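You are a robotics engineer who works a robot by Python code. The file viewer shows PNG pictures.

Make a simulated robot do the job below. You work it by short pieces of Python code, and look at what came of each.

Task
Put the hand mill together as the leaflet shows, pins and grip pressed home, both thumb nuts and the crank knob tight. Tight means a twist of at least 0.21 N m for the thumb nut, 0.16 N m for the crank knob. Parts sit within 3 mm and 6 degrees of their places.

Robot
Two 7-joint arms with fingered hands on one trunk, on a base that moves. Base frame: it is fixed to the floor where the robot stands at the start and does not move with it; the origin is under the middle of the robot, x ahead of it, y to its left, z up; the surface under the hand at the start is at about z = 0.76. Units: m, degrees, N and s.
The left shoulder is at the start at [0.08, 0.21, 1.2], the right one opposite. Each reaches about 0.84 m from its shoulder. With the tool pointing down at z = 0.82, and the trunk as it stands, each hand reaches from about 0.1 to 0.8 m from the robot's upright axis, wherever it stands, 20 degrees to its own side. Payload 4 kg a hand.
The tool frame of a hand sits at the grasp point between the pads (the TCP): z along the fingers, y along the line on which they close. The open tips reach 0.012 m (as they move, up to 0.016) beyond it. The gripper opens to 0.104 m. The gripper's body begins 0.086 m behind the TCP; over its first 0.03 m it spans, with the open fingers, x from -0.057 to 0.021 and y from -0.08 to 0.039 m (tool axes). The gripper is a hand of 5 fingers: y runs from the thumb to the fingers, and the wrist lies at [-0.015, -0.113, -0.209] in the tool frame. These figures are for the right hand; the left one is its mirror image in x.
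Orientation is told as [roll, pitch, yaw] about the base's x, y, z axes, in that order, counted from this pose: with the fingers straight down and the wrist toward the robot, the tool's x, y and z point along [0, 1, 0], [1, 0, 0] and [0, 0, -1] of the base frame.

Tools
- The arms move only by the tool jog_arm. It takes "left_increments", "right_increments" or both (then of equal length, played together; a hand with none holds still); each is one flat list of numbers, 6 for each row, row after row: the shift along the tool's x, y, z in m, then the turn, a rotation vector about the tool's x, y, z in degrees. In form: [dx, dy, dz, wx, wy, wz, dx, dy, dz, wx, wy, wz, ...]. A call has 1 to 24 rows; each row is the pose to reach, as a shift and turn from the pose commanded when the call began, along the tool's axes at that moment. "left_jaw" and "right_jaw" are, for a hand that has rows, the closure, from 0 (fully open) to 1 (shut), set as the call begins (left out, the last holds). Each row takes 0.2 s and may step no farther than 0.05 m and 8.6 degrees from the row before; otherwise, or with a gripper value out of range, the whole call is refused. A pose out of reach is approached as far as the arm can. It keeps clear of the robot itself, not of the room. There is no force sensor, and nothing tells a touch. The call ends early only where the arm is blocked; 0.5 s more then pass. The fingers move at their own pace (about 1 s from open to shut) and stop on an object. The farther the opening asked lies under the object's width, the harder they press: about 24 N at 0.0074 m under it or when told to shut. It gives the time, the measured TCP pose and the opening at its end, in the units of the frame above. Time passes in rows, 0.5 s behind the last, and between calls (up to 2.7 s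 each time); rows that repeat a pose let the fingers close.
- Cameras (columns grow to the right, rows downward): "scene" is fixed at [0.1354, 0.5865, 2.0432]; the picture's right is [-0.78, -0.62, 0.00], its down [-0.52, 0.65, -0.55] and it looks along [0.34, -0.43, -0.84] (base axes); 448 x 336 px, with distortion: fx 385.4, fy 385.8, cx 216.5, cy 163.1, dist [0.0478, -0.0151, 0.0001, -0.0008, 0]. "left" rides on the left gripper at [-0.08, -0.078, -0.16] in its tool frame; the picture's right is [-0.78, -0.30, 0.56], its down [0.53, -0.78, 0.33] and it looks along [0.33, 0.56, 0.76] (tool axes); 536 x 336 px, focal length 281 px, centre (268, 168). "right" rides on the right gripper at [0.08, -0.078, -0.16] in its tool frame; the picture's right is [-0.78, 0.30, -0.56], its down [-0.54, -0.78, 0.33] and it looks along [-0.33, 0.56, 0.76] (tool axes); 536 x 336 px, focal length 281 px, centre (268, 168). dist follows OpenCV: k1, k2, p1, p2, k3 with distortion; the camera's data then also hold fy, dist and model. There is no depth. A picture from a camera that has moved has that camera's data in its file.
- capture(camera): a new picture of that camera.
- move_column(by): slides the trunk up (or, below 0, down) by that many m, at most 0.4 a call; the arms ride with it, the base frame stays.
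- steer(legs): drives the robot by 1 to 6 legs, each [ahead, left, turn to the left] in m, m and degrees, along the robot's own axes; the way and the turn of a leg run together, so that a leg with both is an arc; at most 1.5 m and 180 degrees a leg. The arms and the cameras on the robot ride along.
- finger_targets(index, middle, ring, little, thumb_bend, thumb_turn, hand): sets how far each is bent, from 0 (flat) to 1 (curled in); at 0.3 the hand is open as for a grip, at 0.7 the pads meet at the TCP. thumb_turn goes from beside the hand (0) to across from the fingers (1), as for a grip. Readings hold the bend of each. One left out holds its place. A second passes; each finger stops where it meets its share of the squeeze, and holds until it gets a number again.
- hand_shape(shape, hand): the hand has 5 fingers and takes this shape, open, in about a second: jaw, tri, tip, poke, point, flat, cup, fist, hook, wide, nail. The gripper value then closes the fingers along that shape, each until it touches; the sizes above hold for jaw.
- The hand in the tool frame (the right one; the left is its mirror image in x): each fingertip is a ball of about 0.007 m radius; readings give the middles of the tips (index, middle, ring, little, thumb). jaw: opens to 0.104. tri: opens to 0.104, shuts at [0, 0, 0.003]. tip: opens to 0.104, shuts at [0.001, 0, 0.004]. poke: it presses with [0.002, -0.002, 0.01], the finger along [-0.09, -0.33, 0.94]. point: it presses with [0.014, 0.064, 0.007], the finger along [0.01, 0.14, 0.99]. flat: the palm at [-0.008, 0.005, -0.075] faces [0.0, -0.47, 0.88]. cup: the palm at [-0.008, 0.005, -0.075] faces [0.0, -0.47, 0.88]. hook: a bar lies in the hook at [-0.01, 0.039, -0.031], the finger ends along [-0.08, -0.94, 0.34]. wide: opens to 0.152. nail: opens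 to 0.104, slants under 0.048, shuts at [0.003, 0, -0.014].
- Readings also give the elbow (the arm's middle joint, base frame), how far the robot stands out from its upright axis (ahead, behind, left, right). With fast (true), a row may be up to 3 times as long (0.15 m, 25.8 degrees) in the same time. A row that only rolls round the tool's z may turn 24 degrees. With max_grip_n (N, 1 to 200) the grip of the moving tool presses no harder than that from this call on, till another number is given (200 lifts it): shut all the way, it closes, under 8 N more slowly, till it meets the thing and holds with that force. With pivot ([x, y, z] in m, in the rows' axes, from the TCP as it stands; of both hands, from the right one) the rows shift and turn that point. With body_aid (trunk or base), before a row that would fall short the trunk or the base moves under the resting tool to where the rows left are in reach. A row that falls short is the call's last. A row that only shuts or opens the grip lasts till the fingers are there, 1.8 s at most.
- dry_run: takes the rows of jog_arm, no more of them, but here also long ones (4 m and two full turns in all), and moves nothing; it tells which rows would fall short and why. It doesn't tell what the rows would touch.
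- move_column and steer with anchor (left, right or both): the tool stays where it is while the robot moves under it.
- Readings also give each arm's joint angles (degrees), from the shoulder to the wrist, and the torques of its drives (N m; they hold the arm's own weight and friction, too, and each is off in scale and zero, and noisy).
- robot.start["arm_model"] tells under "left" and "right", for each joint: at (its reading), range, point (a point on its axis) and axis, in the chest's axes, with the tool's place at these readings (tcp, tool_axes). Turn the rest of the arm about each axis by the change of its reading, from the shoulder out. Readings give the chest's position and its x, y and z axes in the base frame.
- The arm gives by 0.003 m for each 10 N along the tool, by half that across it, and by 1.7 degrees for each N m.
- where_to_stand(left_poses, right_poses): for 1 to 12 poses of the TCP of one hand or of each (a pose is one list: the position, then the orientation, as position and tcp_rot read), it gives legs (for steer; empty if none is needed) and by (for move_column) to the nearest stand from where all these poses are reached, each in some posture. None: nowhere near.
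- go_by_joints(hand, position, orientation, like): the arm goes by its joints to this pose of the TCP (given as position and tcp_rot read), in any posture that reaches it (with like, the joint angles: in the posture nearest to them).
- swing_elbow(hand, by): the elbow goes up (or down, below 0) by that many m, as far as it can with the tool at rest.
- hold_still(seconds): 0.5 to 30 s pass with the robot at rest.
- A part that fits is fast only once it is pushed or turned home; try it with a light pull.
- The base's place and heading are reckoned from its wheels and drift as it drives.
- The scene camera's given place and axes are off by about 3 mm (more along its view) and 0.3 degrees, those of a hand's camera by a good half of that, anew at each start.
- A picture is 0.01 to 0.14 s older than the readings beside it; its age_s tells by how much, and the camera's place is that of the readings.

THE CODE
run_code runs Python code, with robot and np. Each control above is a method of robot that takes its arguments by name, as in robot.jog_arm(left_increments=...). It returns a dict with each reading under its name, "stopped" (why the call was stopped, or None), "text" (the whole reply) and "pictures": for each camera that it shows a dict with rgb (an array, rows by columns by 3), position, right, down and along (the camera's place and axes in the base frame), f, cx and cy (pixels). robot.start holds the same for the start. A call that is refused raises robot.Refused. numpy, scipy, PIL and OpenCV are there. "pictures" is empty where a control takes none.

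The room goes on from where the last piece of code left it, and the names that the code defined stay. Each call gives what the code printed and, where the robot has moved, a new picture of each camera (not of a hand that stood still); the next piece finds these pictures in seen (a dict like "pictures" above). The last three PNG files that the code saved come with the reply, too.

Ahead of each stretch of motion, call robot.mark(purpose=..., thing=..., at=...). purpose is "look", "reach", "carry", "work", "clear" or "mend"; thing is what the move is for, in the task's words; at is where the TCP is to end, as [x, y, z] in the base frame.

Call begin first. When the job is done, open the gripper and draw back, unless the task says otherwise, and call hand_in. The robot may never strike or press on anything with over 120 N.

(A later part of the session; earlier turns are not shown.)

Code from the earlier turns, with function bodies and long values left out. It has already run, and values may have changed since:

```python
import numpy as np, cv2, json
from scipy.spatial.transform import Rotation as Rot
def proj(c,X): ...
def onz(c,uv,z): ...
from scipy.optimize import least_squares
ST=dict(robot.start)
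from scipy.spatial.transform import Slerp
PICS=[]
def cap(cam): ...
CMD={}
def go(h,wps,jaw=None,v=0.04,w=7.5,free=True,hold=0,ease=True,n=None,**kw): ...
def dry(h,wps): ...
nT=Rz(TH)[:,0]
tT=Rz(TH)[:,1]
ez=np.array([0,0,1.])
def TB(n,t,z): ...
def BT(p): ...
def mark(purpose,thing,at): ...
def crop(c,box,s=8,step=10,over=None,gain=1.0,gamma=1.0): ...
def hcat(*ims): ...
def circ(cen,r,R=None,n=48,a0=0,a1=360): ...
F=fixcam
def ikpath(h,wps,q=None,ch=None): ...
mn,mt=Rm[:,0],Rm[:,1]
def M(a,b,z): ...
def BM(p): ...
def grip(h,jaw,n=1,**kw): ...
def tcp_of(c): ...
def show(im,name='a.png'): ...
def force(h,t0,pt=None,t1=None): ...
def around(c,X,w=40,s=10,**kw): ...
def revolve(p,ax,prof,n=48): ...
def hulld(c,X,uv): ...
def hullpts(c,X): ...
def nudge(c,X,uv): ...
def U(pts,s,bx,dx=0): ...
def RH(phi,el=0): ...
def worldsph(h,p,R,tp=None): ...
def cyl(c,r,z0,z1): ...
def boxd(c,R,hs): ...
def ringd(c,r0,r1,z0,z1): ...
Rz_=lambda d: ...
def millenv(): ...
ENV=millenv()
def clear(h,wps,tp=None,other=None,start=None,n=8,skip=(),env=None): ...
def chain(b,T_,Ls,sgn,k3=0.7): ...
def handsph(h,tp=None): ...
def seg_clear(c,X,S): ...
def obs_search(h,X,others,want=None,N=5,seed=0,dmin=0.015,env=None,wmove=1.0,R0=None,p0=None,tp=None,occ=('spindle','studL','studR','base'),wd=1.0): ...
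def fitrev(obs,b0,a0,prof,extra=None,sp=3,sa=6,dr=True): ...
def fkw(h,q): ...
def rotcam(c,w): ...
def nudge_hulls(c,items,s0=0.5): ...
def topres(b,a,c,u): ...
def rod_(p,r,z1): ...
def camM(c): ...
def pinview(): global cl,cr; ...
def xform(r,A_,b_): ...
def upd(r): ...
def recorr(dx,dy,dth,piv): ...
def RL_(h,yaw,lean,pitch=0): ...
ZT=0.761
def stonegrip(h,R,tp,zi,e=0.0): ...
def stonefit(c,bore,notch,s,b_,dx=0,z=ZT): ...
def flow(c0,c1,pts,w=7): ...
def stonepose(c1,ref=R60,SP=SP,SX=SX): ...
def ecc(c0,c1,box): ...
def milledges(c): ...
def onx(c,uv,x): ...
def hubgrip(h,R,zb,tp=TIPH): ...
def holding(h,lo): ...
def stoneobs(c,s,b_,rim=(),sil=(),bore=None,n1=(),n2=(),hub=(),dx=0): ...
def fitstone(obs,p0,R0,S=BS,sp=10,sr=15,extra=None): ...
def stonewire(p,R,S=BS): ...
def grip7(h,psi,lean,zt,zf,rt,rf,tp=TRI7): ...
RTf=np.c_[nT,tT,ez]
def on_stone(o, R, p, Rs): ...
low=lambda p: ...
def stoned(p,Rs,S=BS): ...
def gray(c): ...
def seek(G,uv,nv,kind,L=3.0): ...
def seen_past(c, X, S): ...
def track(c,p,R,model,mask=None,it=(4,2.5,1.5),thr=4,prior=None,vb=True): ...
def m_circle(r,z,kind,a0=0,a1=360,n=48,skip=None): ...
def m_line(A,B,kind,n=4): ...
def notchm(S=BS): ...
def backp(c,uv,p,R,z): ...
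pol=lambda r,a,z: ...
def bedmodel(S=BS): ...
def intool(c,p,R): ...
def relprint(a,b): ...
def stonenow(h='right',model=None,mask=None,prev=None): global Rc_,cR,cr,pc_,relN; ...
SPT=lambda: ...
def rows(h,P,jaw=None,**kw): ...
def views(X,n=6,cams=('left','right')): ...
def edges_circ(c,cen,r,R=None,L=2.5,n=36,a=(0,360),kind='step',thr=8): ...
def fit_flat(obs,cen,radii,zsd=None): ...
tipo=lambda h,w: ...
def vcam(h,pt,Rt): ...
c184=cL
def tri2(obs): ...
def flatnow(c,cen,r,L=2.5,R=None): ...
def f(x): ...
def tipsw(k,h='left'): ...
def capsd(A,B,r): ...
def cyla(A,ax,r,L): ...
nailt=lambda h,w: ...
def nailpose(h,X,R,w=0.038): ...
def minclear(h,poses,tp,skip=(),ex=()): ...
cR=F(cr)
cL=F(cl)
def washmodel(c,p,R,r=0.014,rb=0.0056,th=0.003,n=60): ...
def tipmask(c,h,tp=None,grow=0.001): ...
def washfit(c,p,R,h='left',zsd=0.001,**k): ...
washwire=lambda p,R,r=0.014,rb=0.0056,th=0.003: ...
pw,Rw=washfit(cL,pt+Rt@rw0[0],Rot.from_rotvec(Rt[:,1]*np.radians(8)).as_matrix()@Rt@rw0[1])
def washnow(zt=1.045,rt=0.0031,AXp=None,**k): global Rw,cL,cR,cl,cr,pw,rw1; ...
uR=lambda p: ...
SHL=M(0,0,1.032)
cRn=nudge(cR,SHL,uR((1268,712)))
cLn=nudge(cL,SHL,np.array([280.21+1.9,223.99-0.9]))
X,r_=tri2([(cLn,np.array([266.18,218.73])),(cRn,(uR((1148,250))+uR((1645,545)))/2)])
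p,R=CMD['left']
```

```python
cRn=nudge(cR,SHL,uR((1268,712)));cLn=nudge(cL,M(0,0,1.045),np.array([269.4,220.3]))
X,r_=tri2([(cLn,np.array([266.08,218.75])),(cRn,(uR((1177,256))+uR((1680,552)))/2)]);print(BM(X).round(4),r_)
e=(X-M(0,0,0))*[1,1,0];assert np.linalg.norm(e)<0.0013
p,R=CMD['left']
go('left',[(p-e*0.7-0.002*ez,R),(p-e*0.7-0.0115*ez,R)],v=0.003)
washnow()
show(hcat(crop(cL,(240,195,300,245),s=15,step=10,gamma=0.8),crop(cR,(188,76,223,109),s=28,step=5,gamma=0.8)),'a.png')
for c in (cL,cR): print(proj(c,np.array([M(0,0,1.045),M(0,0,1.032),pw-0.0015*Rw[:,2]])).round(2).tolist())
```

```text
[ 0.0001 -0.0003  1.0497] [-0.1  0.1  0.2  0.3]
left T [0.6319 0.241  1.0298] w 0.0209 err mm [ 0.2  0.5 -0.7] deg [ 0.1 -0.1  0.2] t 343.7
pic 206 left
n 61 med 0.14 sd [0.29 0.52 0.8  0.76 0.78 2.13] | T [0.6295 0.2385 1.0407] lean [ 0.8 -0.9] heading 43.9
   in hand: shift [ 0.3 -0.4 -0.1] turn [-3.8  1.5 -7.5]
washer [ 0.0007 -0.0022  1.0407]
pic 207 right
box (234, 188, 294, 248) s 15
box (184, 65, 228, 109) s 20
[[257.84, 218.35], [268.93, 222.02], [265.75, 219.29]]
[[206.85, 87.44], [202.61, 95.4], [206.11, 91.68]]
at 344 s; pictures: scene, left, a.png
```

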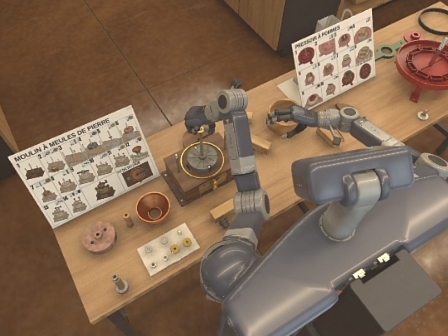

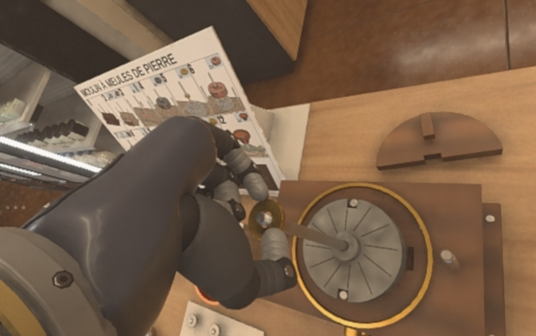

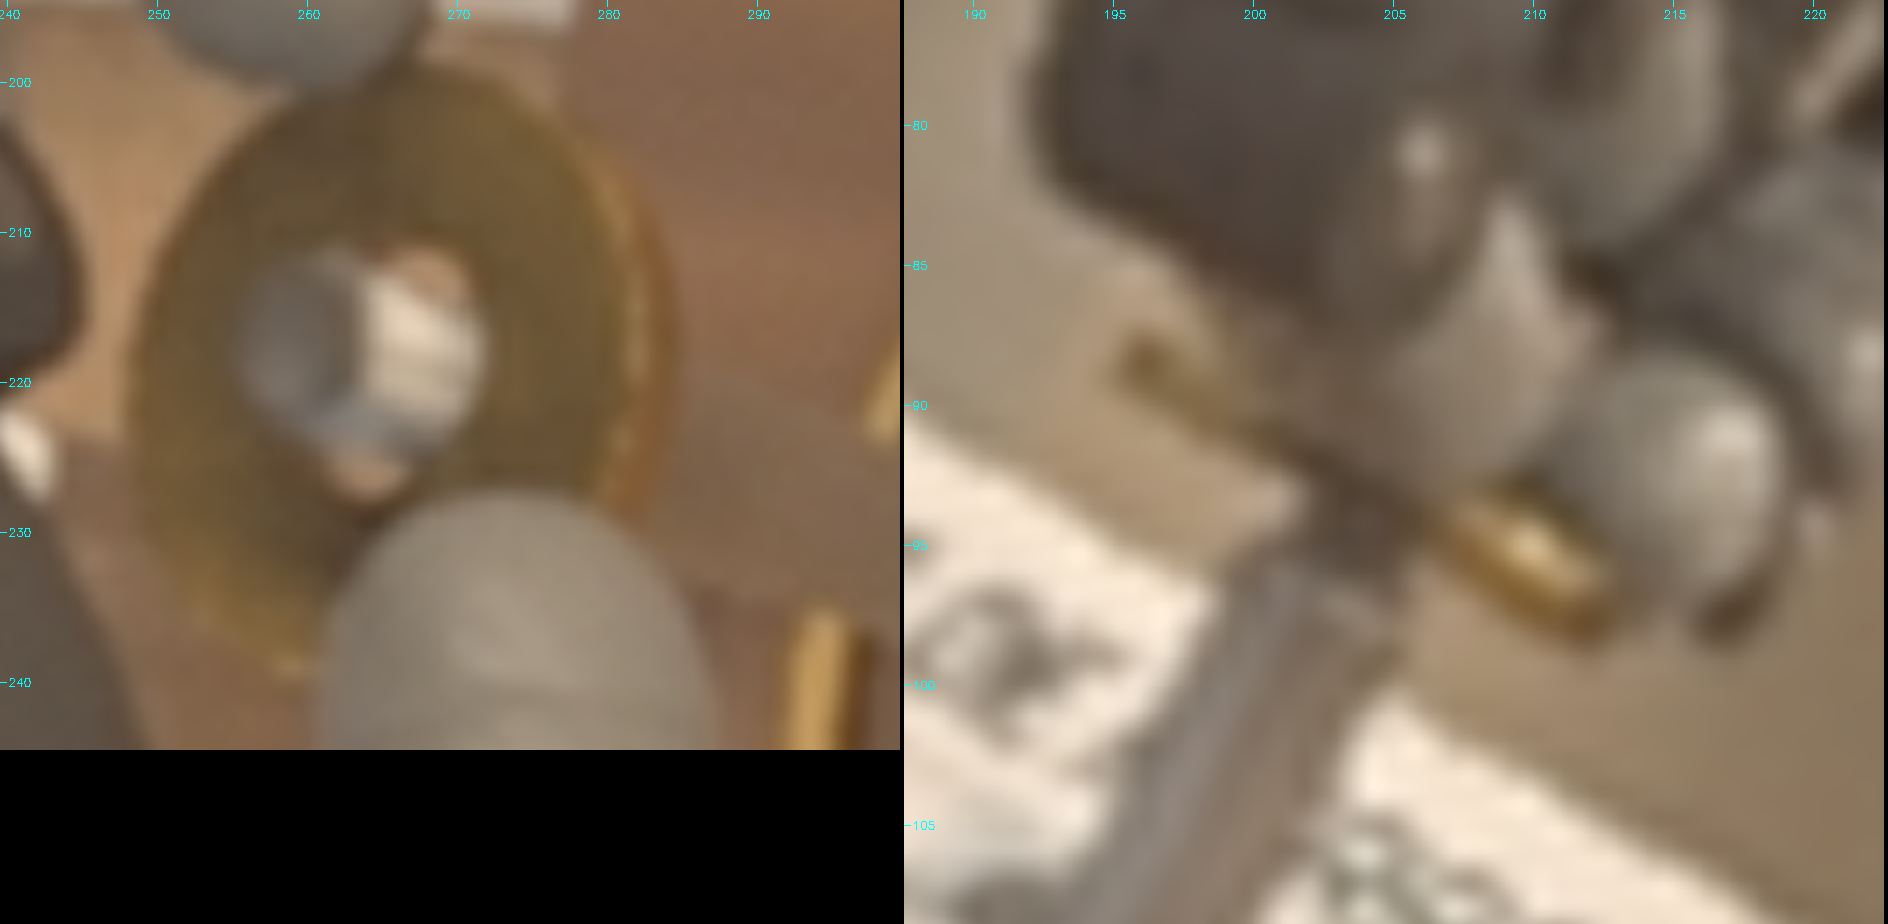

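```python
uR2=lambda p:U([p],28,(188,76),904)[0]
cRn=nudge(cR,SHL,uR((1268,712)));cLn=nudge(cL,M(0,0,1.045),np.array([259.3,217.2]))
X,r_=tri2([(cLn,np.array([265.75,219.29])),(cRn,(uR2((1116,352))+uR2((1617,633)))/2)]);print(BM(X).round(4),r_)
e=(X-M(0,0,0))*[1,1,0];assert np.linalg.norm(e)<0.002
p,R=CMD['left'];TL0=list(ST['left_joint torques'])
go('left',[(p-e*0.9-0.002*ez,R),(p-e*0.9-0.011*ez,R)],v=0.003);print(force('left',TL0))
washnow()
show(hcat(crop(cL,(235,190,295,245),s=15,step=10,gamma=0.8),crop(cR,(184,82,219,115),s=28,step=5,gamma=0.8)),'a.png')
```

```text
[-0.0001  0.      1.0377] [-0.2  0.1  0.3  0.3]
left T [0.6316 0.2399 1.0197] w 0.021 err mm [-0.2 -0.7  0.3] deg [ 0.1 -0.1  0.1] t 345.1
(array([ 0.3, -0. , -0.3]), array([-0.1,  0.1,  0. , -0.1,  0. ,  0. , -0.1]))
pic 208 left
n 45 med 0.22 sd [0.3  0.52 0.8  0.71 1.22 2.26] | T [0.629  0.2388 1.0306] lean [-7.2  7.9] heading 40.2
   in hand: shift [ 0.7  0.2 -0.4] turn [ -1.8 -11.8   3.6]
washer [ 0.0003 -0.0019  1.0306]
pic 209 right
box (233, 189, 293, 249) s 15
box (184, 65, 228, 109) s 20
at 345 s; pictures: scene, left, a.png
```

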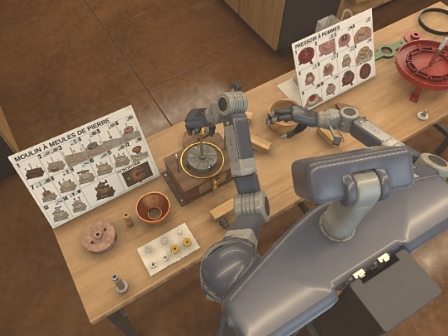

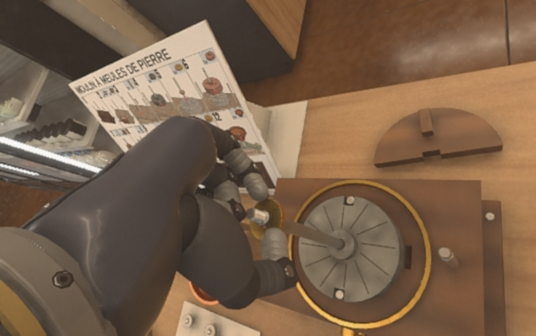

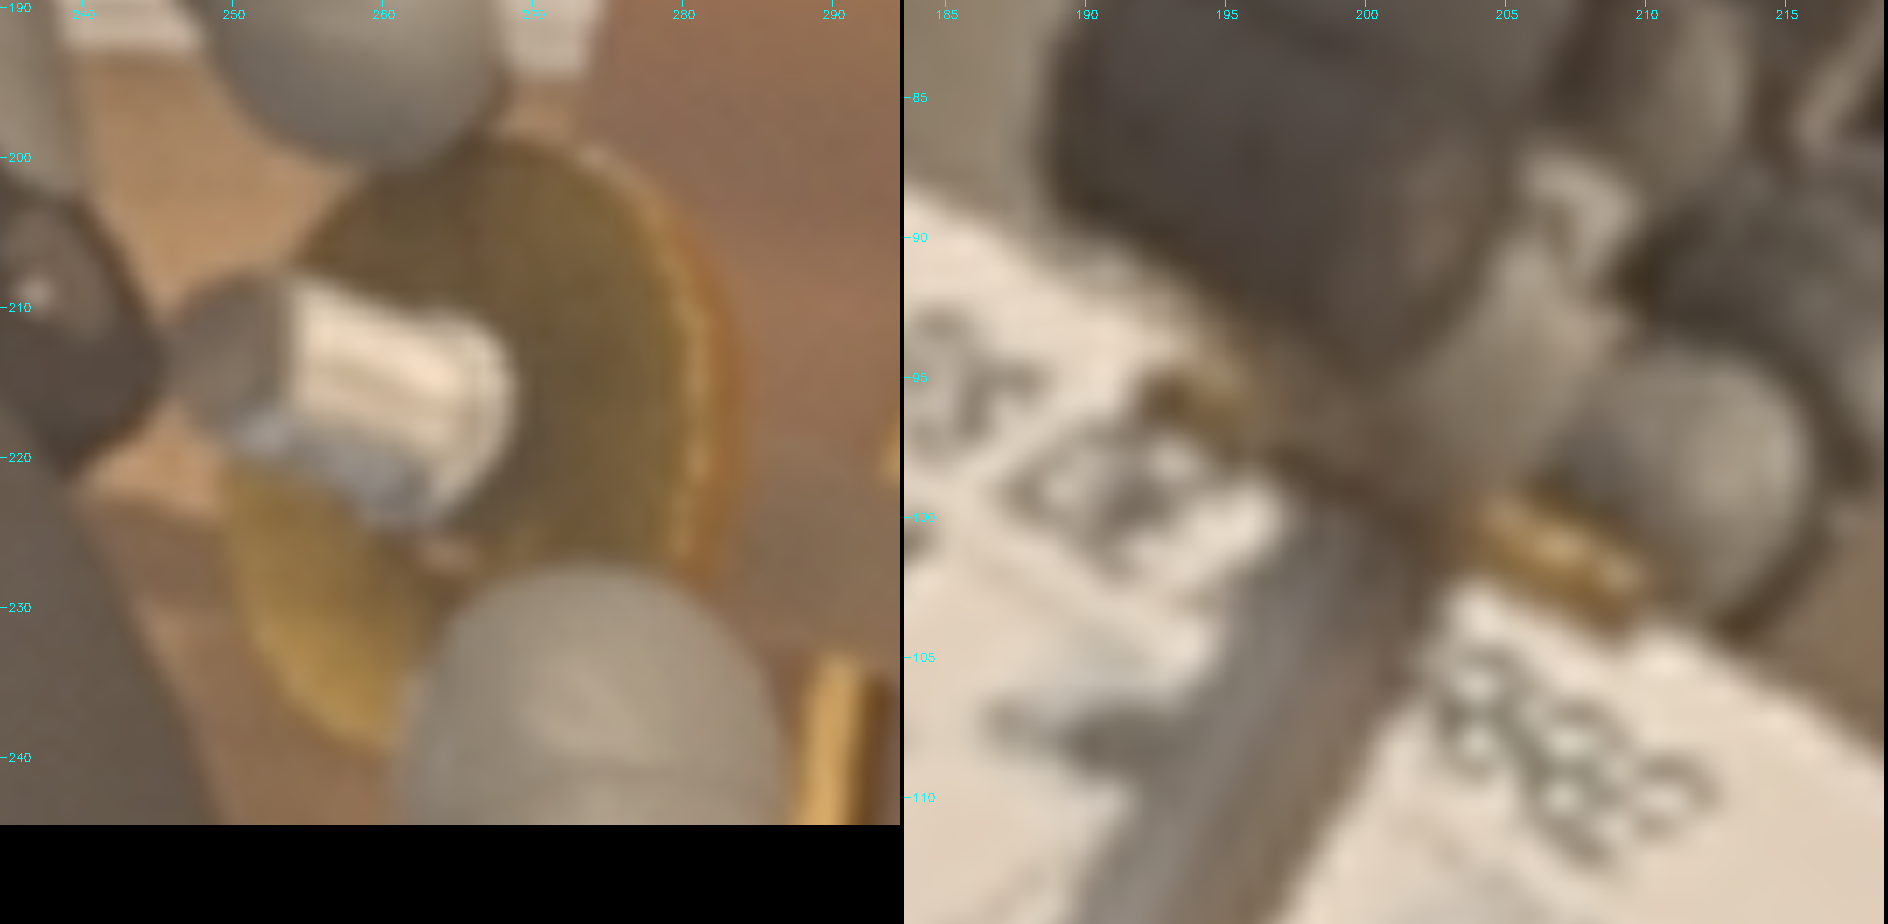

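```python
mark('clear','brass washer',CMD['left'][0]+0.04*ez)
p,R=CMD['left']
rows('left',[(p,R),(p,R),(p+0.004*ez,R),(p+0.014*ez,R),(p+0.028*ez,R),(p+0.036*ez,R)],jaw=1-0.042/0.104)
cl=cap('left');cL=F(cl);cr=cap('right');cR=F(cr)
show(hcat(around(cR,M(0,0,0.892),w=30,s=14,gamma=0.8),around(cL,M(0,0,0.892),w=30,s=14,gamma=0.8)),'a.png')
c187=F(PICS[187]);c199=F(PICS[199])
show(hcat(crop(c184,(160,10,280,100),s=8,step=10,gamma=0.8),crop(c187,(150,0,270,90),s=8,step=10,gamma=0.8)),'b.png')
```

```text
left T [0.6307 0.2395 1.0552] w 0.0419 err [-1.2 -1.1 -0.2] stopped None t 347.6
pic 210 left
pic 211 right
box (128, 147, 188, 207) s 14
box (319, 217, 379, 277) s 14
at 348 s; pictures: scene, left, a.png, b.png
```

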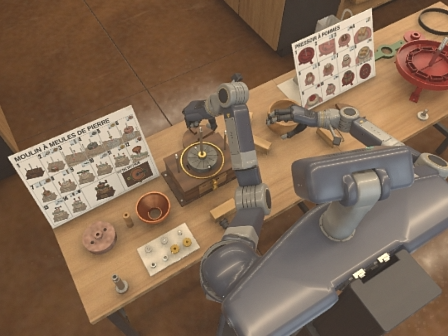

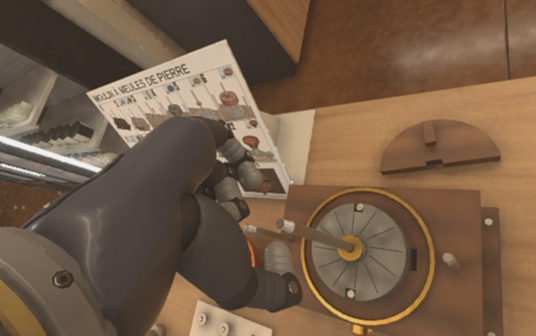

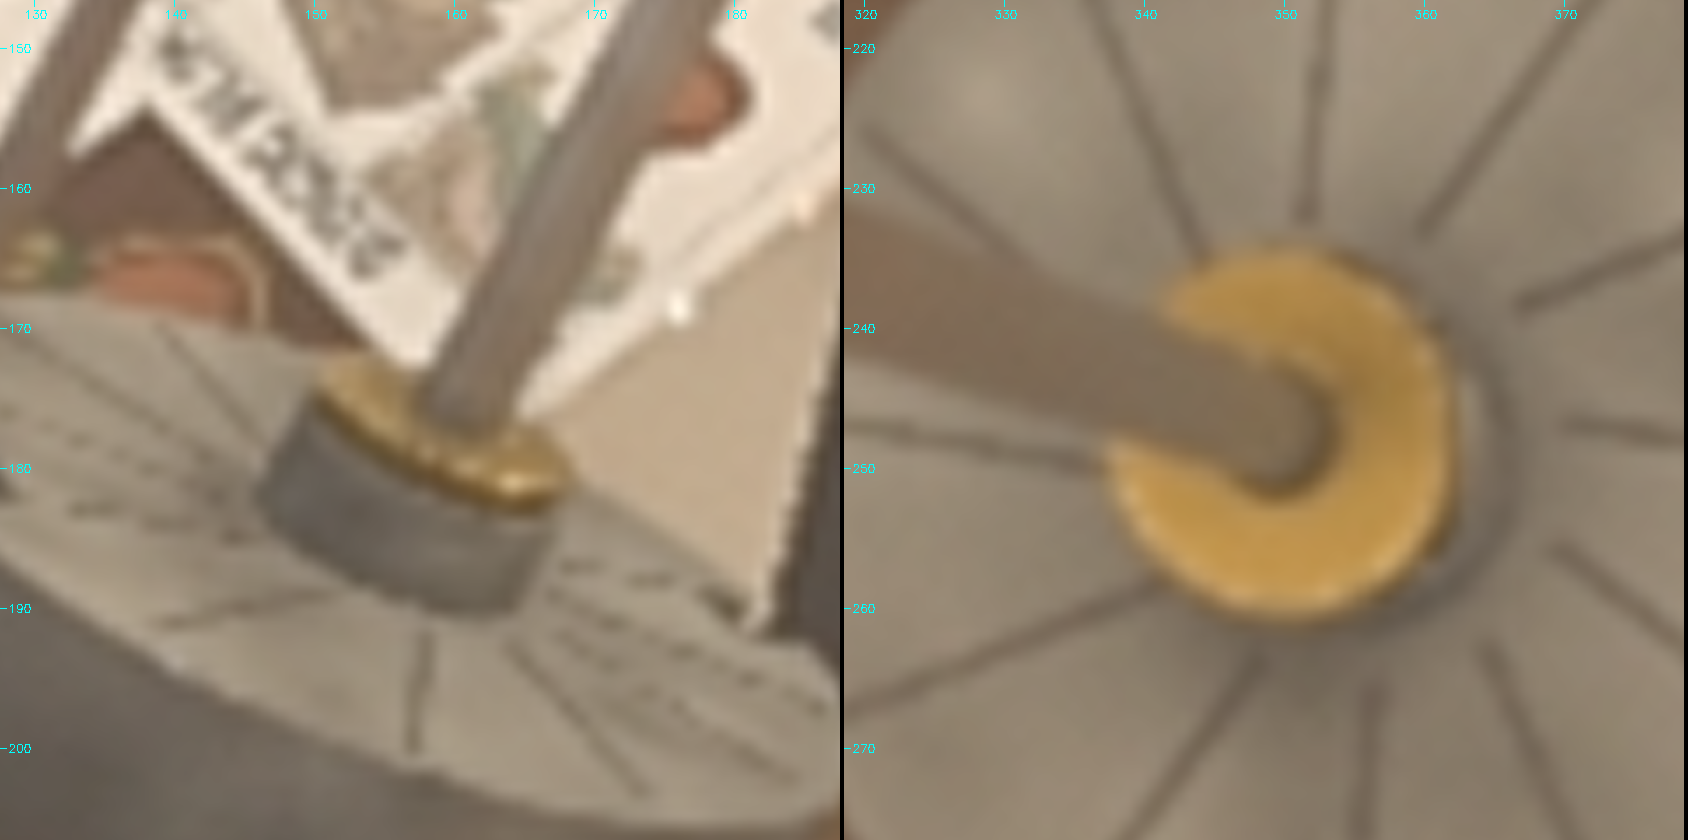

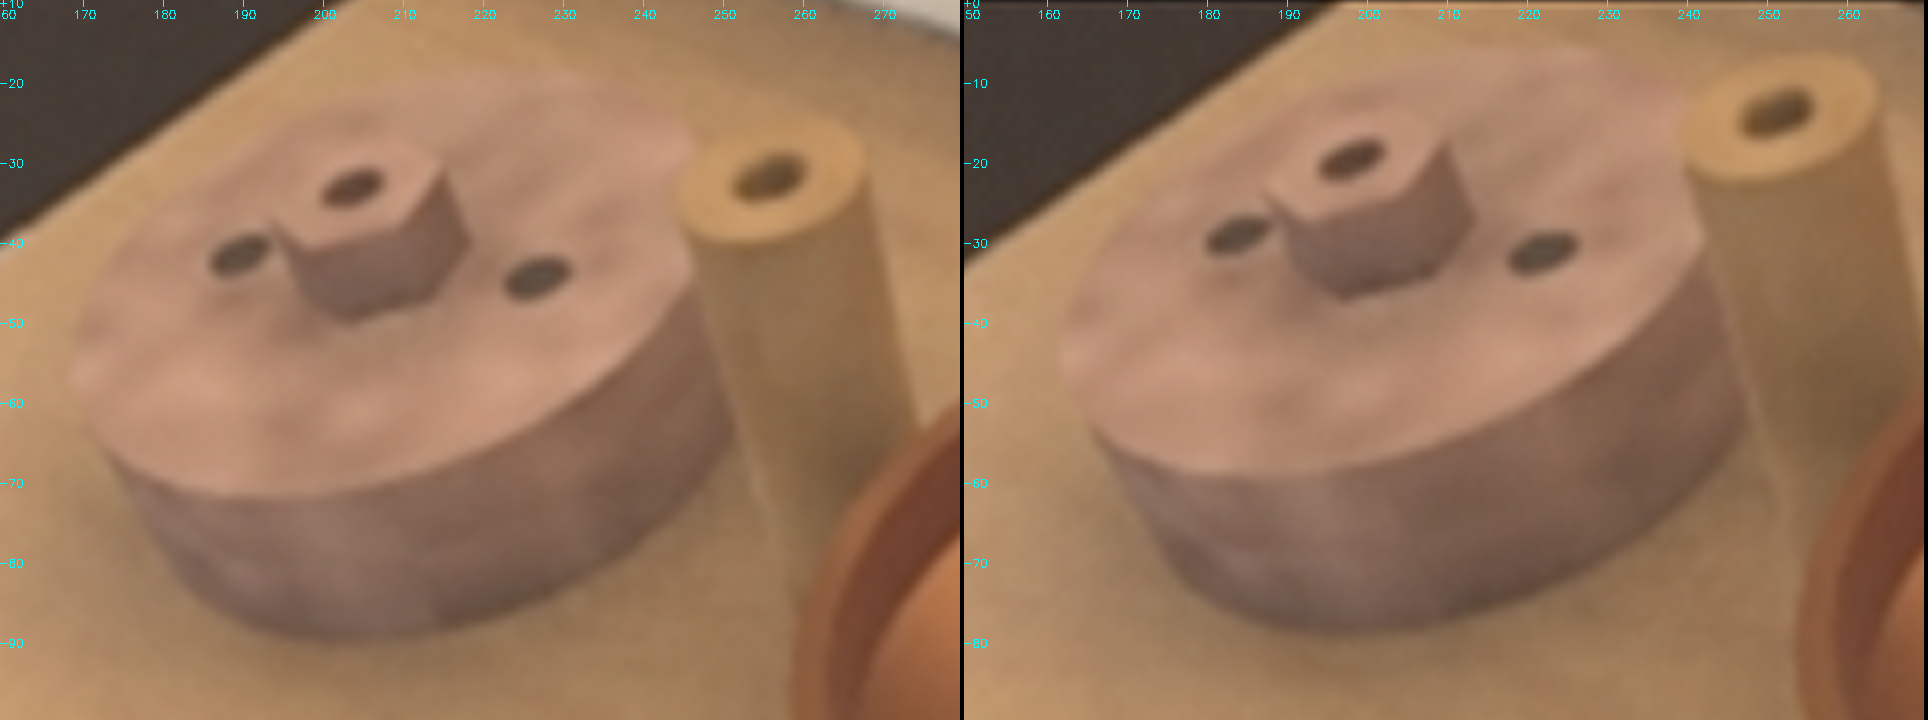

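```python
b1=(160,10)
rimT=U([(70,372),(100,435),(160,475),(280,497),(420,480),(560,420),(660,330),(690,150),(640,92),(560,68),(430,72),(300,118),(180,195),(100,290)],8,b1)
silB=U([(165,575),(250,628),(370,645),(500,625),(630,560),(720,470)],8,b1)
vT=U([(273,218),(308,250),(400,225),(445,163)],8,b1);vB=U([(310,292),(348,323),(432,298),(470,243)],8,b1)
bo=U([(353,188)],8,b1)[0];hs=U([(240,256),(537,278)],8,b1)
cS=F(PICS[160]);sb=(77,215);sbo=U([(1625,309)],16,sb,1296)[0];shs=U([(1541,440),(1744,233)],16,sb,1296)
def rmodel(x):
    p=TB(x[0],x[1],ZT);hd,r,h,hh,rc,rho,hx=x[2:];e=lambda a,rr,z:p+RTf@pol(rr,a,z)
    return p,e,hd,r,h,hh,rc,rho,hx
def f(x):
    p,e,hd,r,h,hh,rc,rho,hx=rmodel(x);c=c184
    V=np.array([e(hx+60*k,rc,hh) for k in range(4)]);H=np.array([e(hd+180,rho,h),e(hd,rho,h)])
    return np.r_[hulld(c,circ(p+h*ez,r),rimT),hulld(c,revolve(p,ez,[(r,0),(r,h)]),silB),(proj(c,V)-vT).ravel(),(proj(c,V-(hh-h)*ez)-vB).ravel(),proj(c,(p+hh*ez)[None])[0]-bo,(proj(c,H)-hs).ravel(),
        0.5*(proj(cS,(p+hh*ez)[None])[0]-sbo),0.5*(proj(cS,H)-shs).ravel()]
s=least_squares(f,[0.5775,0.681,-70,0.055,0.03,0.045,0.016,0.03,-190],x_scale=[1e-3,1e-3,1,1e-3,1e-3,1e-3,1e-3,1e-3,1]);print(s.x.round(4),s.fun.round(1))
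xr=s.x
```

```text
[   0.5751    0.6745  -67.3624    0.0545    0.0293    0.0431    0.0141
    0.0286 -217.1564] [ 0.1 -0.6 -0.7 -0.2  0.7  1.   0.3 -1.4  0.1  0.4  0.6 -0.  -0.5 -0.9
  0.9 -0.2 -0.1  0.5  0.5  0.2 -0.3 -0.4  0.7 -0.3  0.1 -0.3 -0.4  0.5
 -0.6 -0.   0.   0.2  0.1  0.4  0.1  0.3  0.3  0.3  0.4  0.3  0.4  0.3
  1.  -0.3  1.  -0.4  0.8 -0.2]
at 348 s; pictures: none, as the robot has not moved
```

```python
RN_={'r':0.0545,'h':0.0293,'rh':0.0141,'hh':0.0431,'rb':0.0056}
pR=TB(0.5751,0.6745,ZT);RR=Rz_(-67.4)@RTf
ENV['runner']=stoned(pR,RR,RN_)
ENV['postL']=cyl(TB(0.576,0.571,0),0.012,0.76,0.838)
o8,R8,tp8=grip7('left',-7.4,26,0.0394,0.0200,0.0172,0.0595)
tp8o=np.array(tp8);tp8o[:2,1]=0.046;tp8o[4,1]=-0.046
pk=(pR+o8,R8);pre=(pR+o8+0.03*ez,R8)
clear('left',[pk],tp=tp8o,start=pre)
A=Rz_(-22);wm=[(M(0,0,z)+A@o8,A@R8) for z in (1.055,0.98,0.893)]
clear('left',wm[1:],tp=tp8,start=wm[0],n=12)
c=vcam('left',*pk);print('camera from axis',((c['position']-pR)@RTf).round(3),proj(c,np.array([pR,pR+0.043*ez])).round(1))
p,R=CMD['left'];sl=Slerp([0,1],Rot.from_matrix([R,R8]))
wa=[(TB(0.60,0.34,1.07),sl(0.2).as_matrix()),(TB(0.575,0.56,0.98),sl(0.7).as_matrix()),(pre[0]+0.04*ez-0.01*tT,R8),pre]
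clear('left',wa,tp=tp8o);dry('left',wa+[pk,(pk[0]+0.1*ez,R8),(M(0,0.2,1.05)+A@o8,A@R8)]+wm);ikpath('left',[pk]+wm)
```

```text
pitch 13.0 [[np.float64(62.7), np.float64(-8.0), np.float64(22.9)], [np.float64(60.0), np.float64(8.0), np.float64(16.1)], [np.float64(-17.2), np.float64(-0.0), np.float64(39.4)]]
left {'runner': (0, np.float64(1.0), 51), 'table': (8, np.float64(1.0), 27)}
left {'spindle': (4, np.float64(0.67), 51), 'bed': (24, np.float64(2.0), 27)}
camera from axis [-0.012  0.001  0.225] [[288.7 254.1]
 [287.3 250.3]]
left {'runner': (13, np.float64(4.0), 27), 'spindle': (29, np.float64(0.12), 51)}
every row is in reach
left fingertips at the last pose, as now bent (base frame): [[0.712, -0.033, 0.933], [0.714, 0.003, 0.964], [0.726, 0.017, 0.966], [0.735, 0.025, 0.967], [0.677, 0.011, 0.946]]
left [0.5984 0.6729 0.7938] [ 28.  67.  82.  21. -40. -79. -55.] err 0.0 0.0 elbow [0.37 0.55 1.08]
left [0.6497 0.2305 1.0878] [-33. 100.  89.  47. -63. -93. -29.] err 0.0 0.0 elbow [0.36 0.26 1.25]
left [0.6497 0.2305 1.0128] [-34.  92.  91.  50. -59. -87. -34.] err 0.0 0.0 elbow [0.36 0.26 1.21]
left [0.6497 0.2305 0.9258] [-33.  82.  91.  48. -51. -81. -37.] err 0.0 0.0 elbow [0.36 0.26 1.16]
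at 348 s; pictures: scene
```

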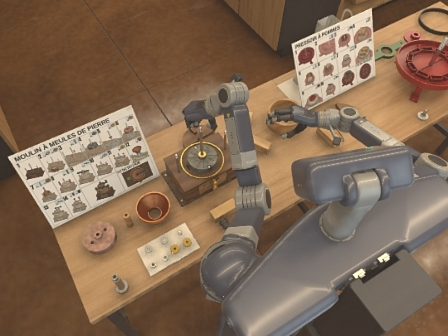

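```python
TRI8=[[0.008,0.0372,0.0043],[-0.0087,0.0385,0.004],[-0.025,-0.005,-0.064],[-0.037,-0.006,-0.07],[0.0005,-0.0375,0.003]]
def runnergrip(psi):
    o,R,tp=grip7('left',psi,28,0.0394,0.0200,0.0164,0.0587,tp=TRI8);return o+0.0015*(Rz_(psi)@tT),R,tp
o8,R8,tp8=runnergrip(-7.4);pk=(pR+o8,R8);pre=(pR+o8+0.03*ez,R8)
wa=[(TB(0.60,0.34,1.07),sl(0.2).as_matrix()),(TB(0.58,0.56,0.98),sl(0.7).as_matrix()),(pre[0]+0.04*ez-0.008*tT,R8),pre+(0.018,)]
mark('reach','runner stone',pk[0])
p,R=CMD['left'];clear('left',[(p+1e-4,R)],tp=[[-0.006,0.059,0.003],[0.011,0.059,0.004],[0.025,-0.005,-0.055],[0.037,-0.006,-0.06],[0,-0.06,0.002]])
upd(robot.hand_shape(shape='tri',hand='left'))
go('left',wa,jaw=1-0.078/0.104,v=0.045,w=7.5,max_grip_n=200)
print(np.array(ST['left_fingertips']),ST['left_joint angles'])
cl=cap('left');cL=F(cl)
def runwire(p,R,S=RN_):
    hexa=lambda z:np.array([p+R@pol(S['rh'],30+60*k,z) for k in range(7)])
    return [circ(p+S['h']*R[:,2],S['r'],R),hexa(S['hh']),circ(p+S['hh']*R[:,2],S['rb'],R),circ(p,S['rb'],R)]+[circ(p+R@[sg*0.0286,0,S['h']],0.005,R) for sg in (1,-1)]
show(crop(cL,(190,150,390,336),s=6,step=20,over=runwire(pR,RR)),'a.png')
```

```text
pitch 13.4 [[np.float64(56.8), np.float64(-7.4), np.float64(24.4)], [np.float64(56.3), np.float64(7.4), np.float64(16.7)], [np.float64(-16.4), np.float64(0.0), np.float64(39.4)]]
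left {}
left T [0.5982 0.6744 0.8244] w 0.0808 err mm [ 2.2 -0.7  0.3] deg [ 0.1 -0.1 -0.2] t 353.1
[[-0.0093  0.0464  0.0036]
 [ 0.0094  0.0467  0.0037]
 [ 0.0258 -0.0072 -0.055 ]
 [ 0.0362 -0.0086 -0.0622]
 [ 0.0001 -0.0472  0.0023]] [28.3, 64.1, 55.9, 27.0, -14.9, -87.8, -49.4]
pic 212 left
at 353 s; pictures: scene, left, a.png
```

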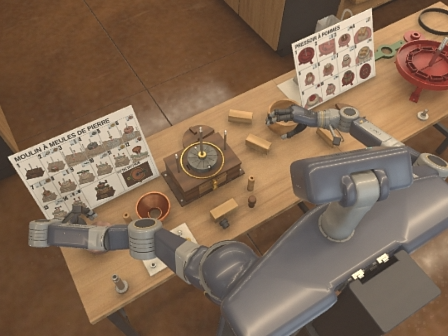

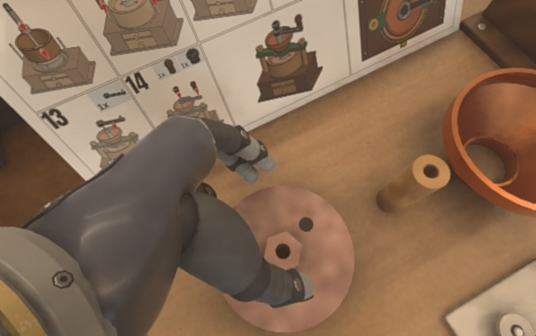

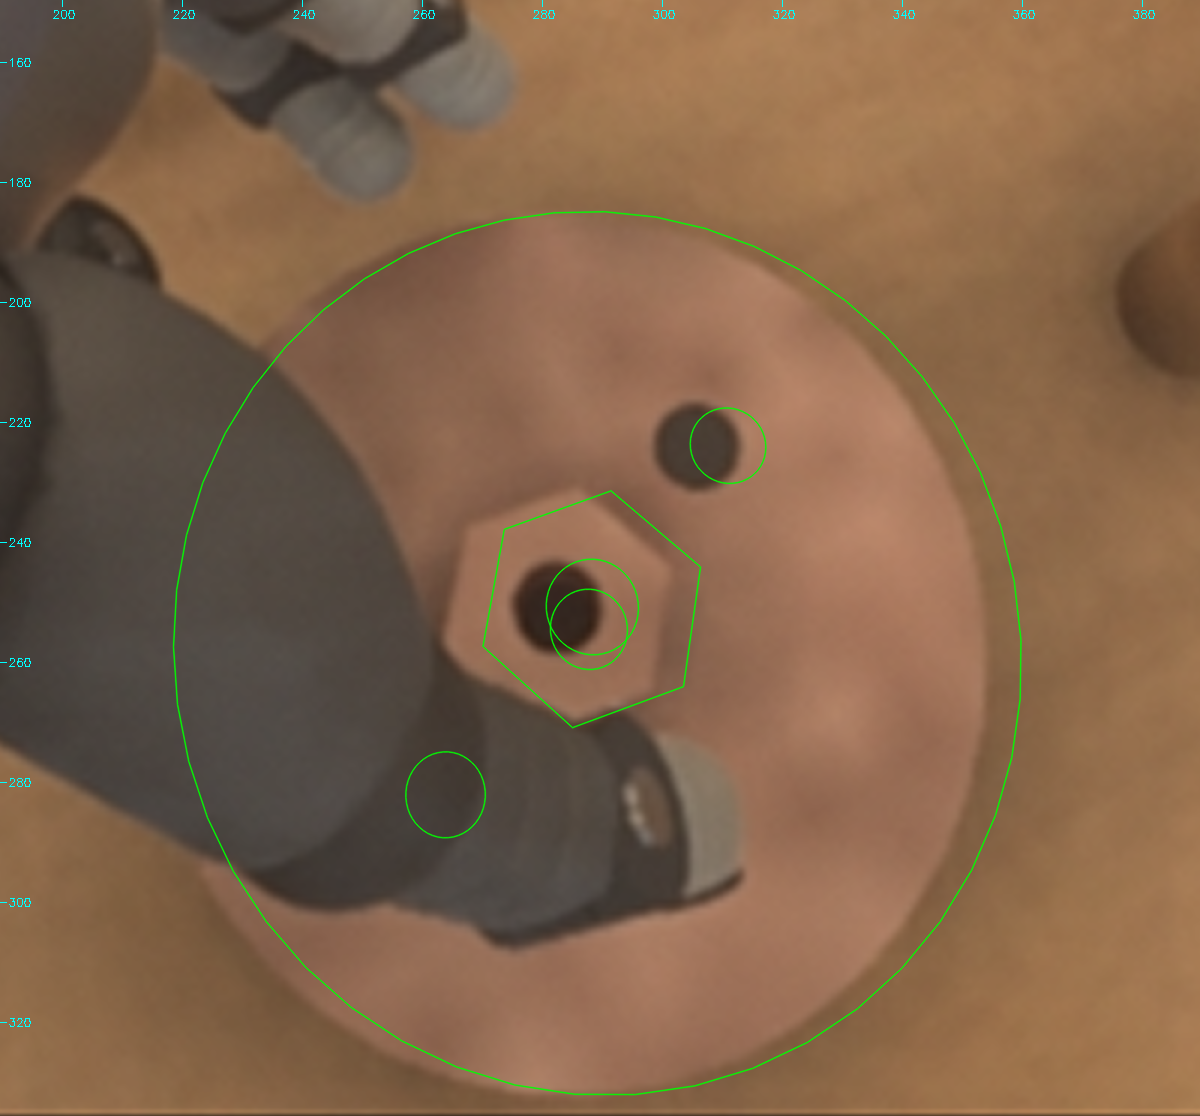

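```python
def runmodel(S=RN_):
    m=m_circle(S['r'],S['h'],'step',n=72)+m_circle(S['rb'],S['hh'],'step',n=24)
    for sg in (1,-1): m+=[(X+[sg*S['rho'],0,0],t,k) for X,t,k in m_circle(S['ro'],S['h'],'step',n=16)]
    for k in range(6):
        A,B=pol(S['rh'],30+60*k,S['hh']),pol(S['rh'],90+60*k,S['hh']);m+=m_line(A+(B-A)*0.12,A+(B-A)*0.88,'step',4)
    return m
RN_.update(rho=0.0286,ro=0.0056)
c212=cL;p_=np.ravel(onz(cL,U([(557,607)],6,(190,150))[0],ZT+RN_['hh']))-RN_['hh']*ez
p_,R_=track(cL,p_,RR,runmodel(),mask=tipmask(cL,'left',grow=0.003),prior=lambda q,Q:np.degrees(Q[:2,2])/0.2)
tg,res,K,X=track.last;rr=np.hypot(X[:,0],X[:,1])
for nm,sel in [('rim',rr>0.054),('hex',(rr>0.012)&(rr<0.016)),('bore',rr<0.006),('holes',(rr>0.02)&(rr<0.04))]: print(nm,sel.sum(),np.median(res[sel]).round(2),res[sel].std().round(2))
X,r_=tri2([(cL,proj(cL,(p_+RN_['hh']*ez)[None])[0]),(c184,bo)]);print('boss top',BT(X).round(4),r_)
X,r_=tri2([(cL,proj(cL,(p_+R_@[0.0286,0,RN_['h']])[None])[0]),(c184,hs[1])]);print('hole',BT(X).round(4),r_)
show(hcat(crop(cL,(190,150,390,336),s=5,step=20,over=runwire(p_,R_)),crop(cL,(90,0,330,160),s=4,step=0)),'a.png')
```

```text
n 109 med 0.16 sd [0.08 0.11 0.19 0.22 0.17 0.21] | T [0.5768 0.6784 0.7603] lean [ 0.2 -0.3] heading -67.5
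rim 48 -0.01 0.19
hex 21 0.61 0.5
bore 24 -0.36 0.14
holes 16 0.11 0.13
boss top [0.5769 0.6784 0.8023] [ 0.   0.   0.1 -0. ]
hole [0.5879 0.6517 0.7885] [ 0.   0.1  0.1 -0.1]
at 353 s; pictures: a.png
```

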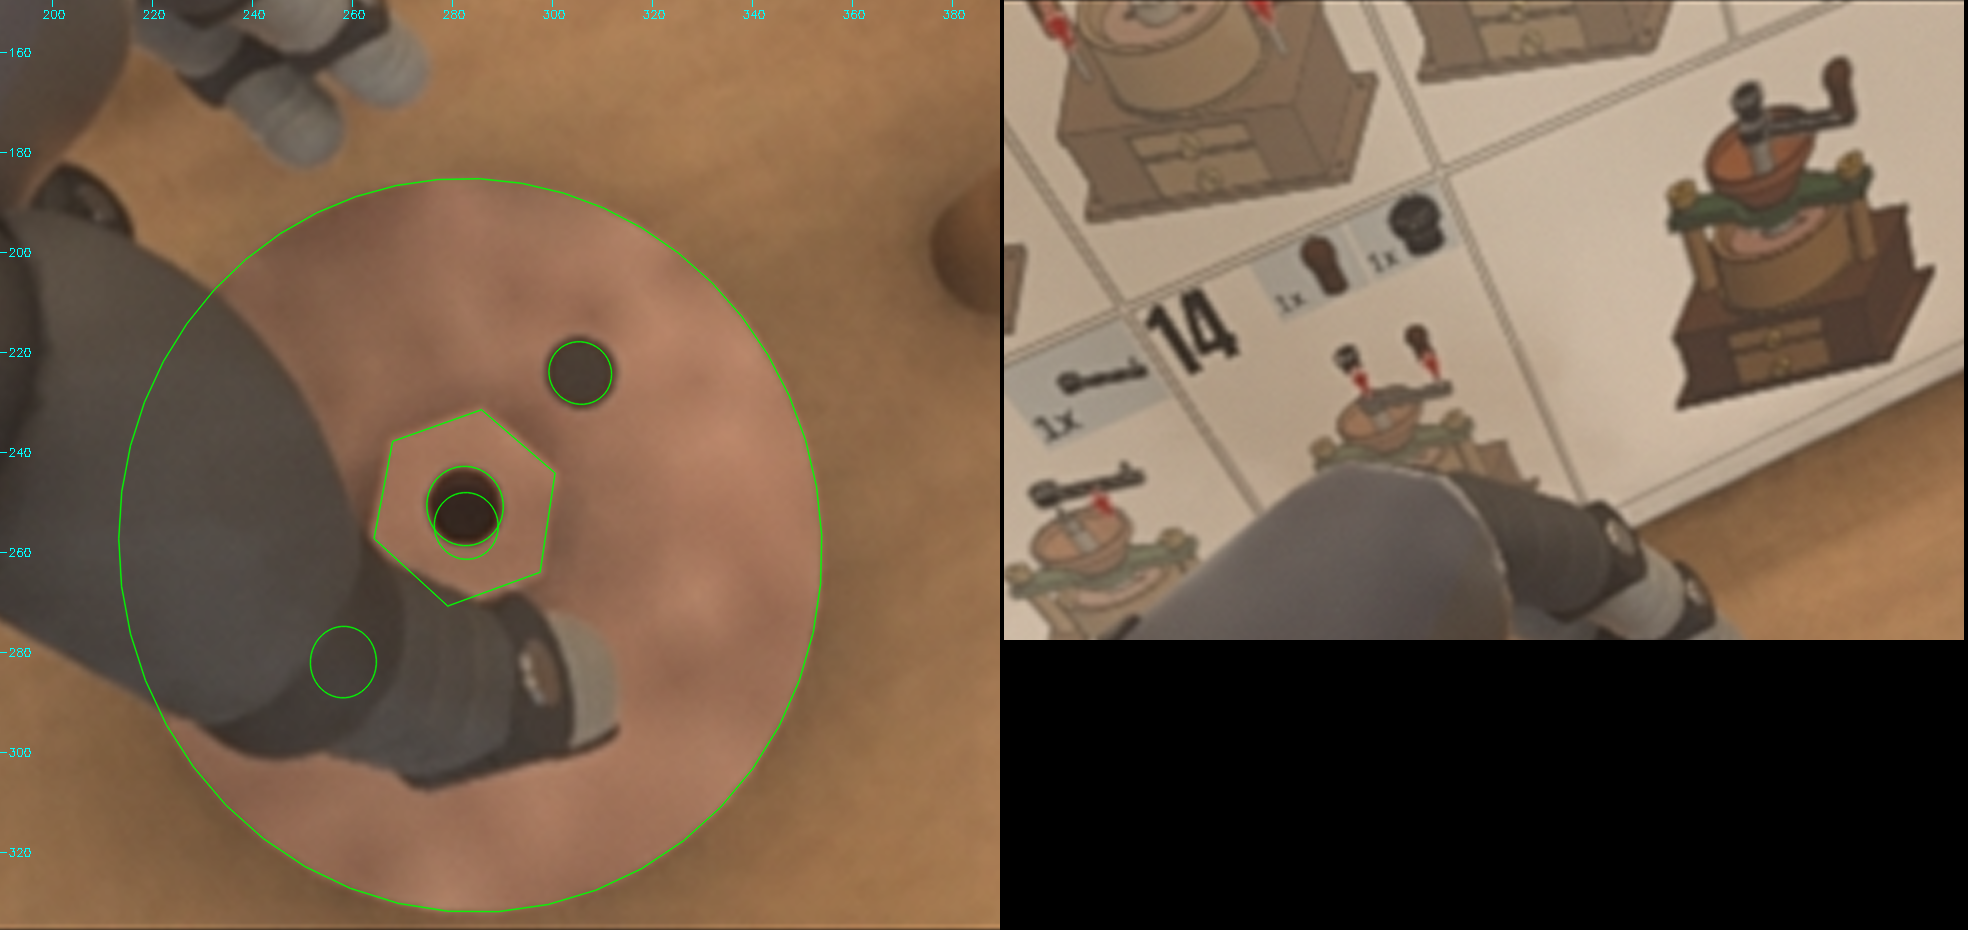

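```python
RN_.update(rh=0.0146,rb=0.0054);RM_=runmodel()
pR=p_*[1,1,0]+0.7598*ez;RR=Rz_(-67.5)@RTf;ENV['runner']=stoned(pR,RR,RN_)
o8,R8,tp8=grip7('left',-7.5,28,0.0394,0.0200,0.0168,0.0587,tp=TRI8);o8=o8+0.0015*(Rz_(-7.5)@tT)
pk=(pR+o8-0.001*nT,R8);TL0=list(ST['left_joint torques'])
go('left',[(pk[0]+0.016*ez,R8),pk],v=0.01);print(force('left',TL0))
grip('left',1.0,n=4,max_grip_n=200)
cl=cap('left');cL=F(cl);MASK8=tipmask(cL,'left',grow=0.003)
pc_,Rc_=track(cL,pR,RR,RM_,mask=MASK8,prior=lambda q,Q:np.degrees(Q[:2,2])/1.0);relN=intool(cL,pc_,Rc_);rel0=relN
def tipsin(h='left'):
    pt,Rt=tcp_of(cL if h=='left' else cR);tp=np.array(ST[h+'_fingertips'])[[0,1,4]];X=(tp-relN[0])@relN[1];print('tips r,ang,z',np.c_[np.hypot(X[:,0],X[:,1])*1000,np.degrees(np.arctan2(X[:,1],X[:,0])),X[:,2]*1000].round(1).tolist())
tipsin()
show(crop(cL,(190,150,390,336),s=6,step=20,over=runwire(pc_,Rc_)),'a.png')
```

```text
pitch 13.3 [[np.float64(56.4), np.float64(-7.4), np.float64(24.5)], [np.float64(56.0), np.float64(7.4), np.float64(16.8)], [np.float64(-16.8), np.float64(0.0), np.float64(39.4)]]
left T [0.5958 0.6788 0.7942] w 0.0808 err mm [-0.5 -0.2  1.3] deg [ 0.1 -0.  -0.1] t 354.5
(array([ 0.2, -0.7, -0.3]), array([ 0.2,  0. , -0.8, -0.2, -0. ,  0. ,  0.1]))
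left grip w 0.0596 bend [0.46, 0.45, 1.0, 1.0, 0.48, 0.99] err [-0.5 -0.2  0.7] t 356.6
[[-0.009   0.0381  0.0039]
 [ 0.0086  0.0393  0.0037]
 [ 0.0248 -0.0059 -0.0631]
 [ 0.0361 -0.0072 -0.0691]
 [-0.0007 -0.0385  0.0027]]
pic 213 left
n 96 med 0.12 sd [0.09 0.08 0.15 0.14 0.16 0.2 ] | T [0.5761 0.6787 0.7615] lean [ 0.  -0.1] heading -67.8
tips r,ang,z [[57.9, 53.4, 24.5], [57.6, 69.0, 16.3], [17.8, -123.4, 38.9]]
at 357 s; pictures: scene, left, a.png
```

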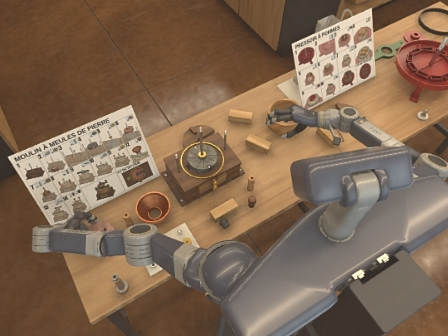

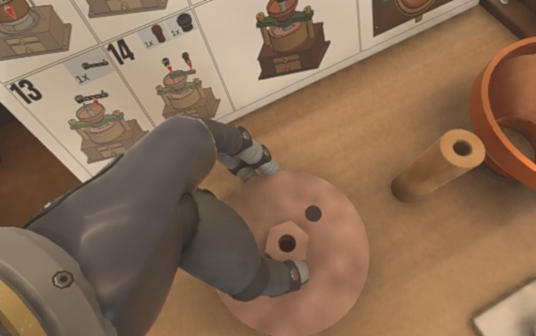

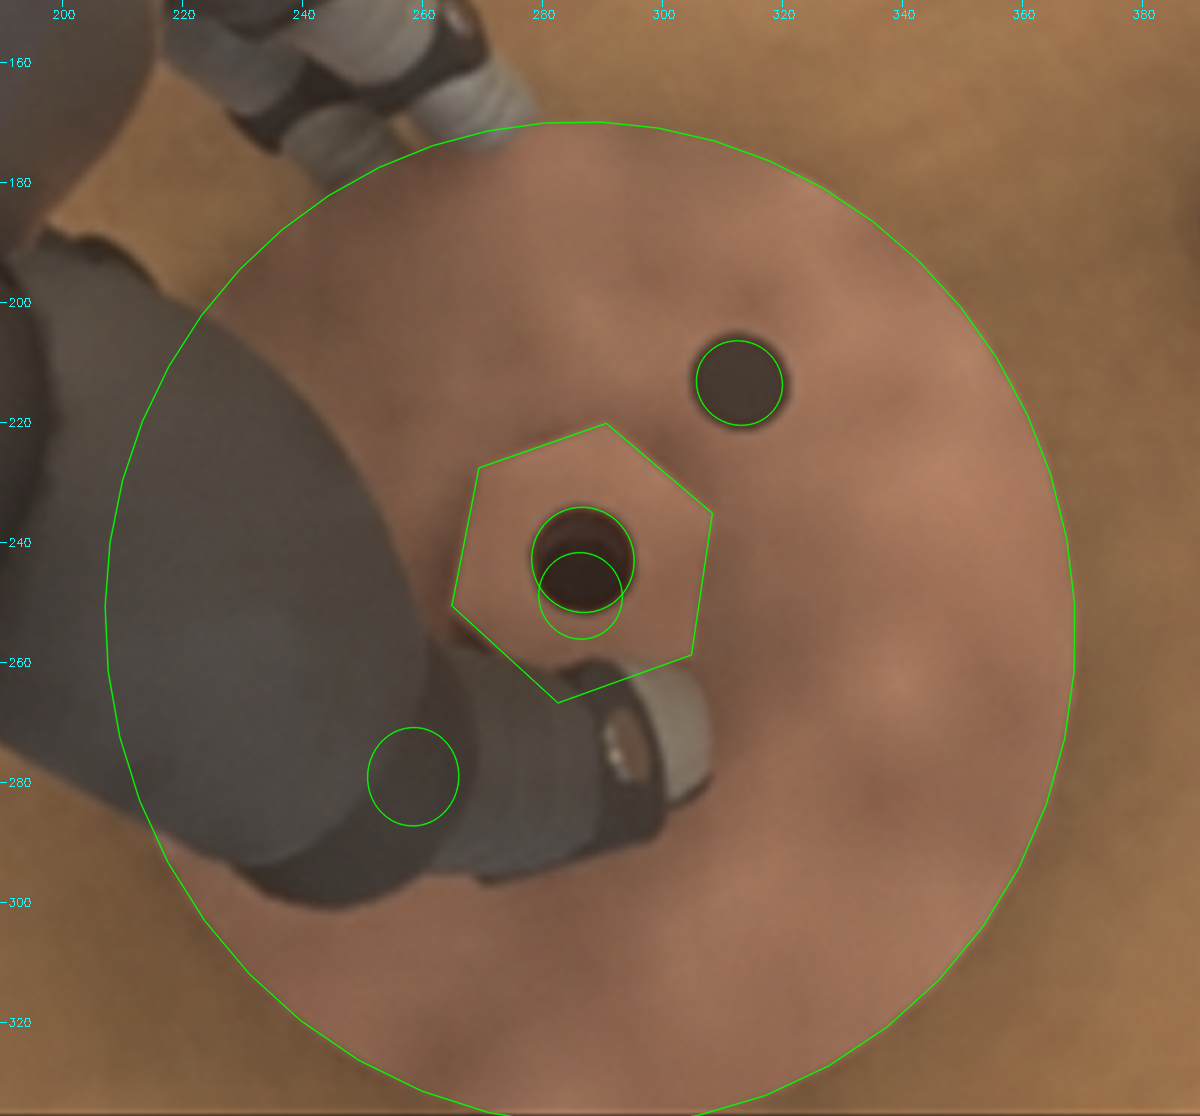

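```python
def runnow():
    global cl,cL,relN,pc_,Rc_
    cl=cap('left');cL=F(cl);pt,Rt=tcp_of(cL);prev=relN
    pc_,Rc_=track(cL,pt+Rt@prev[0],Rt@prev[1],RM_,mask=MASK8);relN=intool(cL,pc_,Rc_);relprint(prev,relN);tipsin();return pc_,Rc_
mark('carry','runner stone',M(0,0,0.893)+Rz_(-22)@o8)
TL0=list(ST['left_joint torques']);p,R=CMD['left']
go('left',[(p+0.008*ez,R,0.005),(p+0.03*ez,R)],v=0.012);print(force('left',TL0));holding('left',0.05)
runnow()
```

```text
left T [0.5968 0.6788 0.824 ] w 0.0591 err mm [ 0.5 -0.3  0.7] deg [-0.  -0.2 -0.2] t 358.0
(array([-1.5, -1.1,  7.5]), array([-0.5, -0.2,  0.3,  0.5,  0. , -0. , -0. ]))
width 0.0591
pic 214 left
n 94 med 0.13 sd [0.1  0.09 0.16 0.15 0.17 0.2 ] | T [0.5768 0.6787 0.7909] lean [0.2 0.9] heading -68.3
   in hand: shift [0.6 0.5 0.7] turn [ 0.3 -0.9  0.6]
tips r,ang,z [[58.3, 52.5, 24.6], [58.8, 69.3, 16.9], [17.0, -124.6, 38.8]]
at 358 s; pictures: scene, left
```

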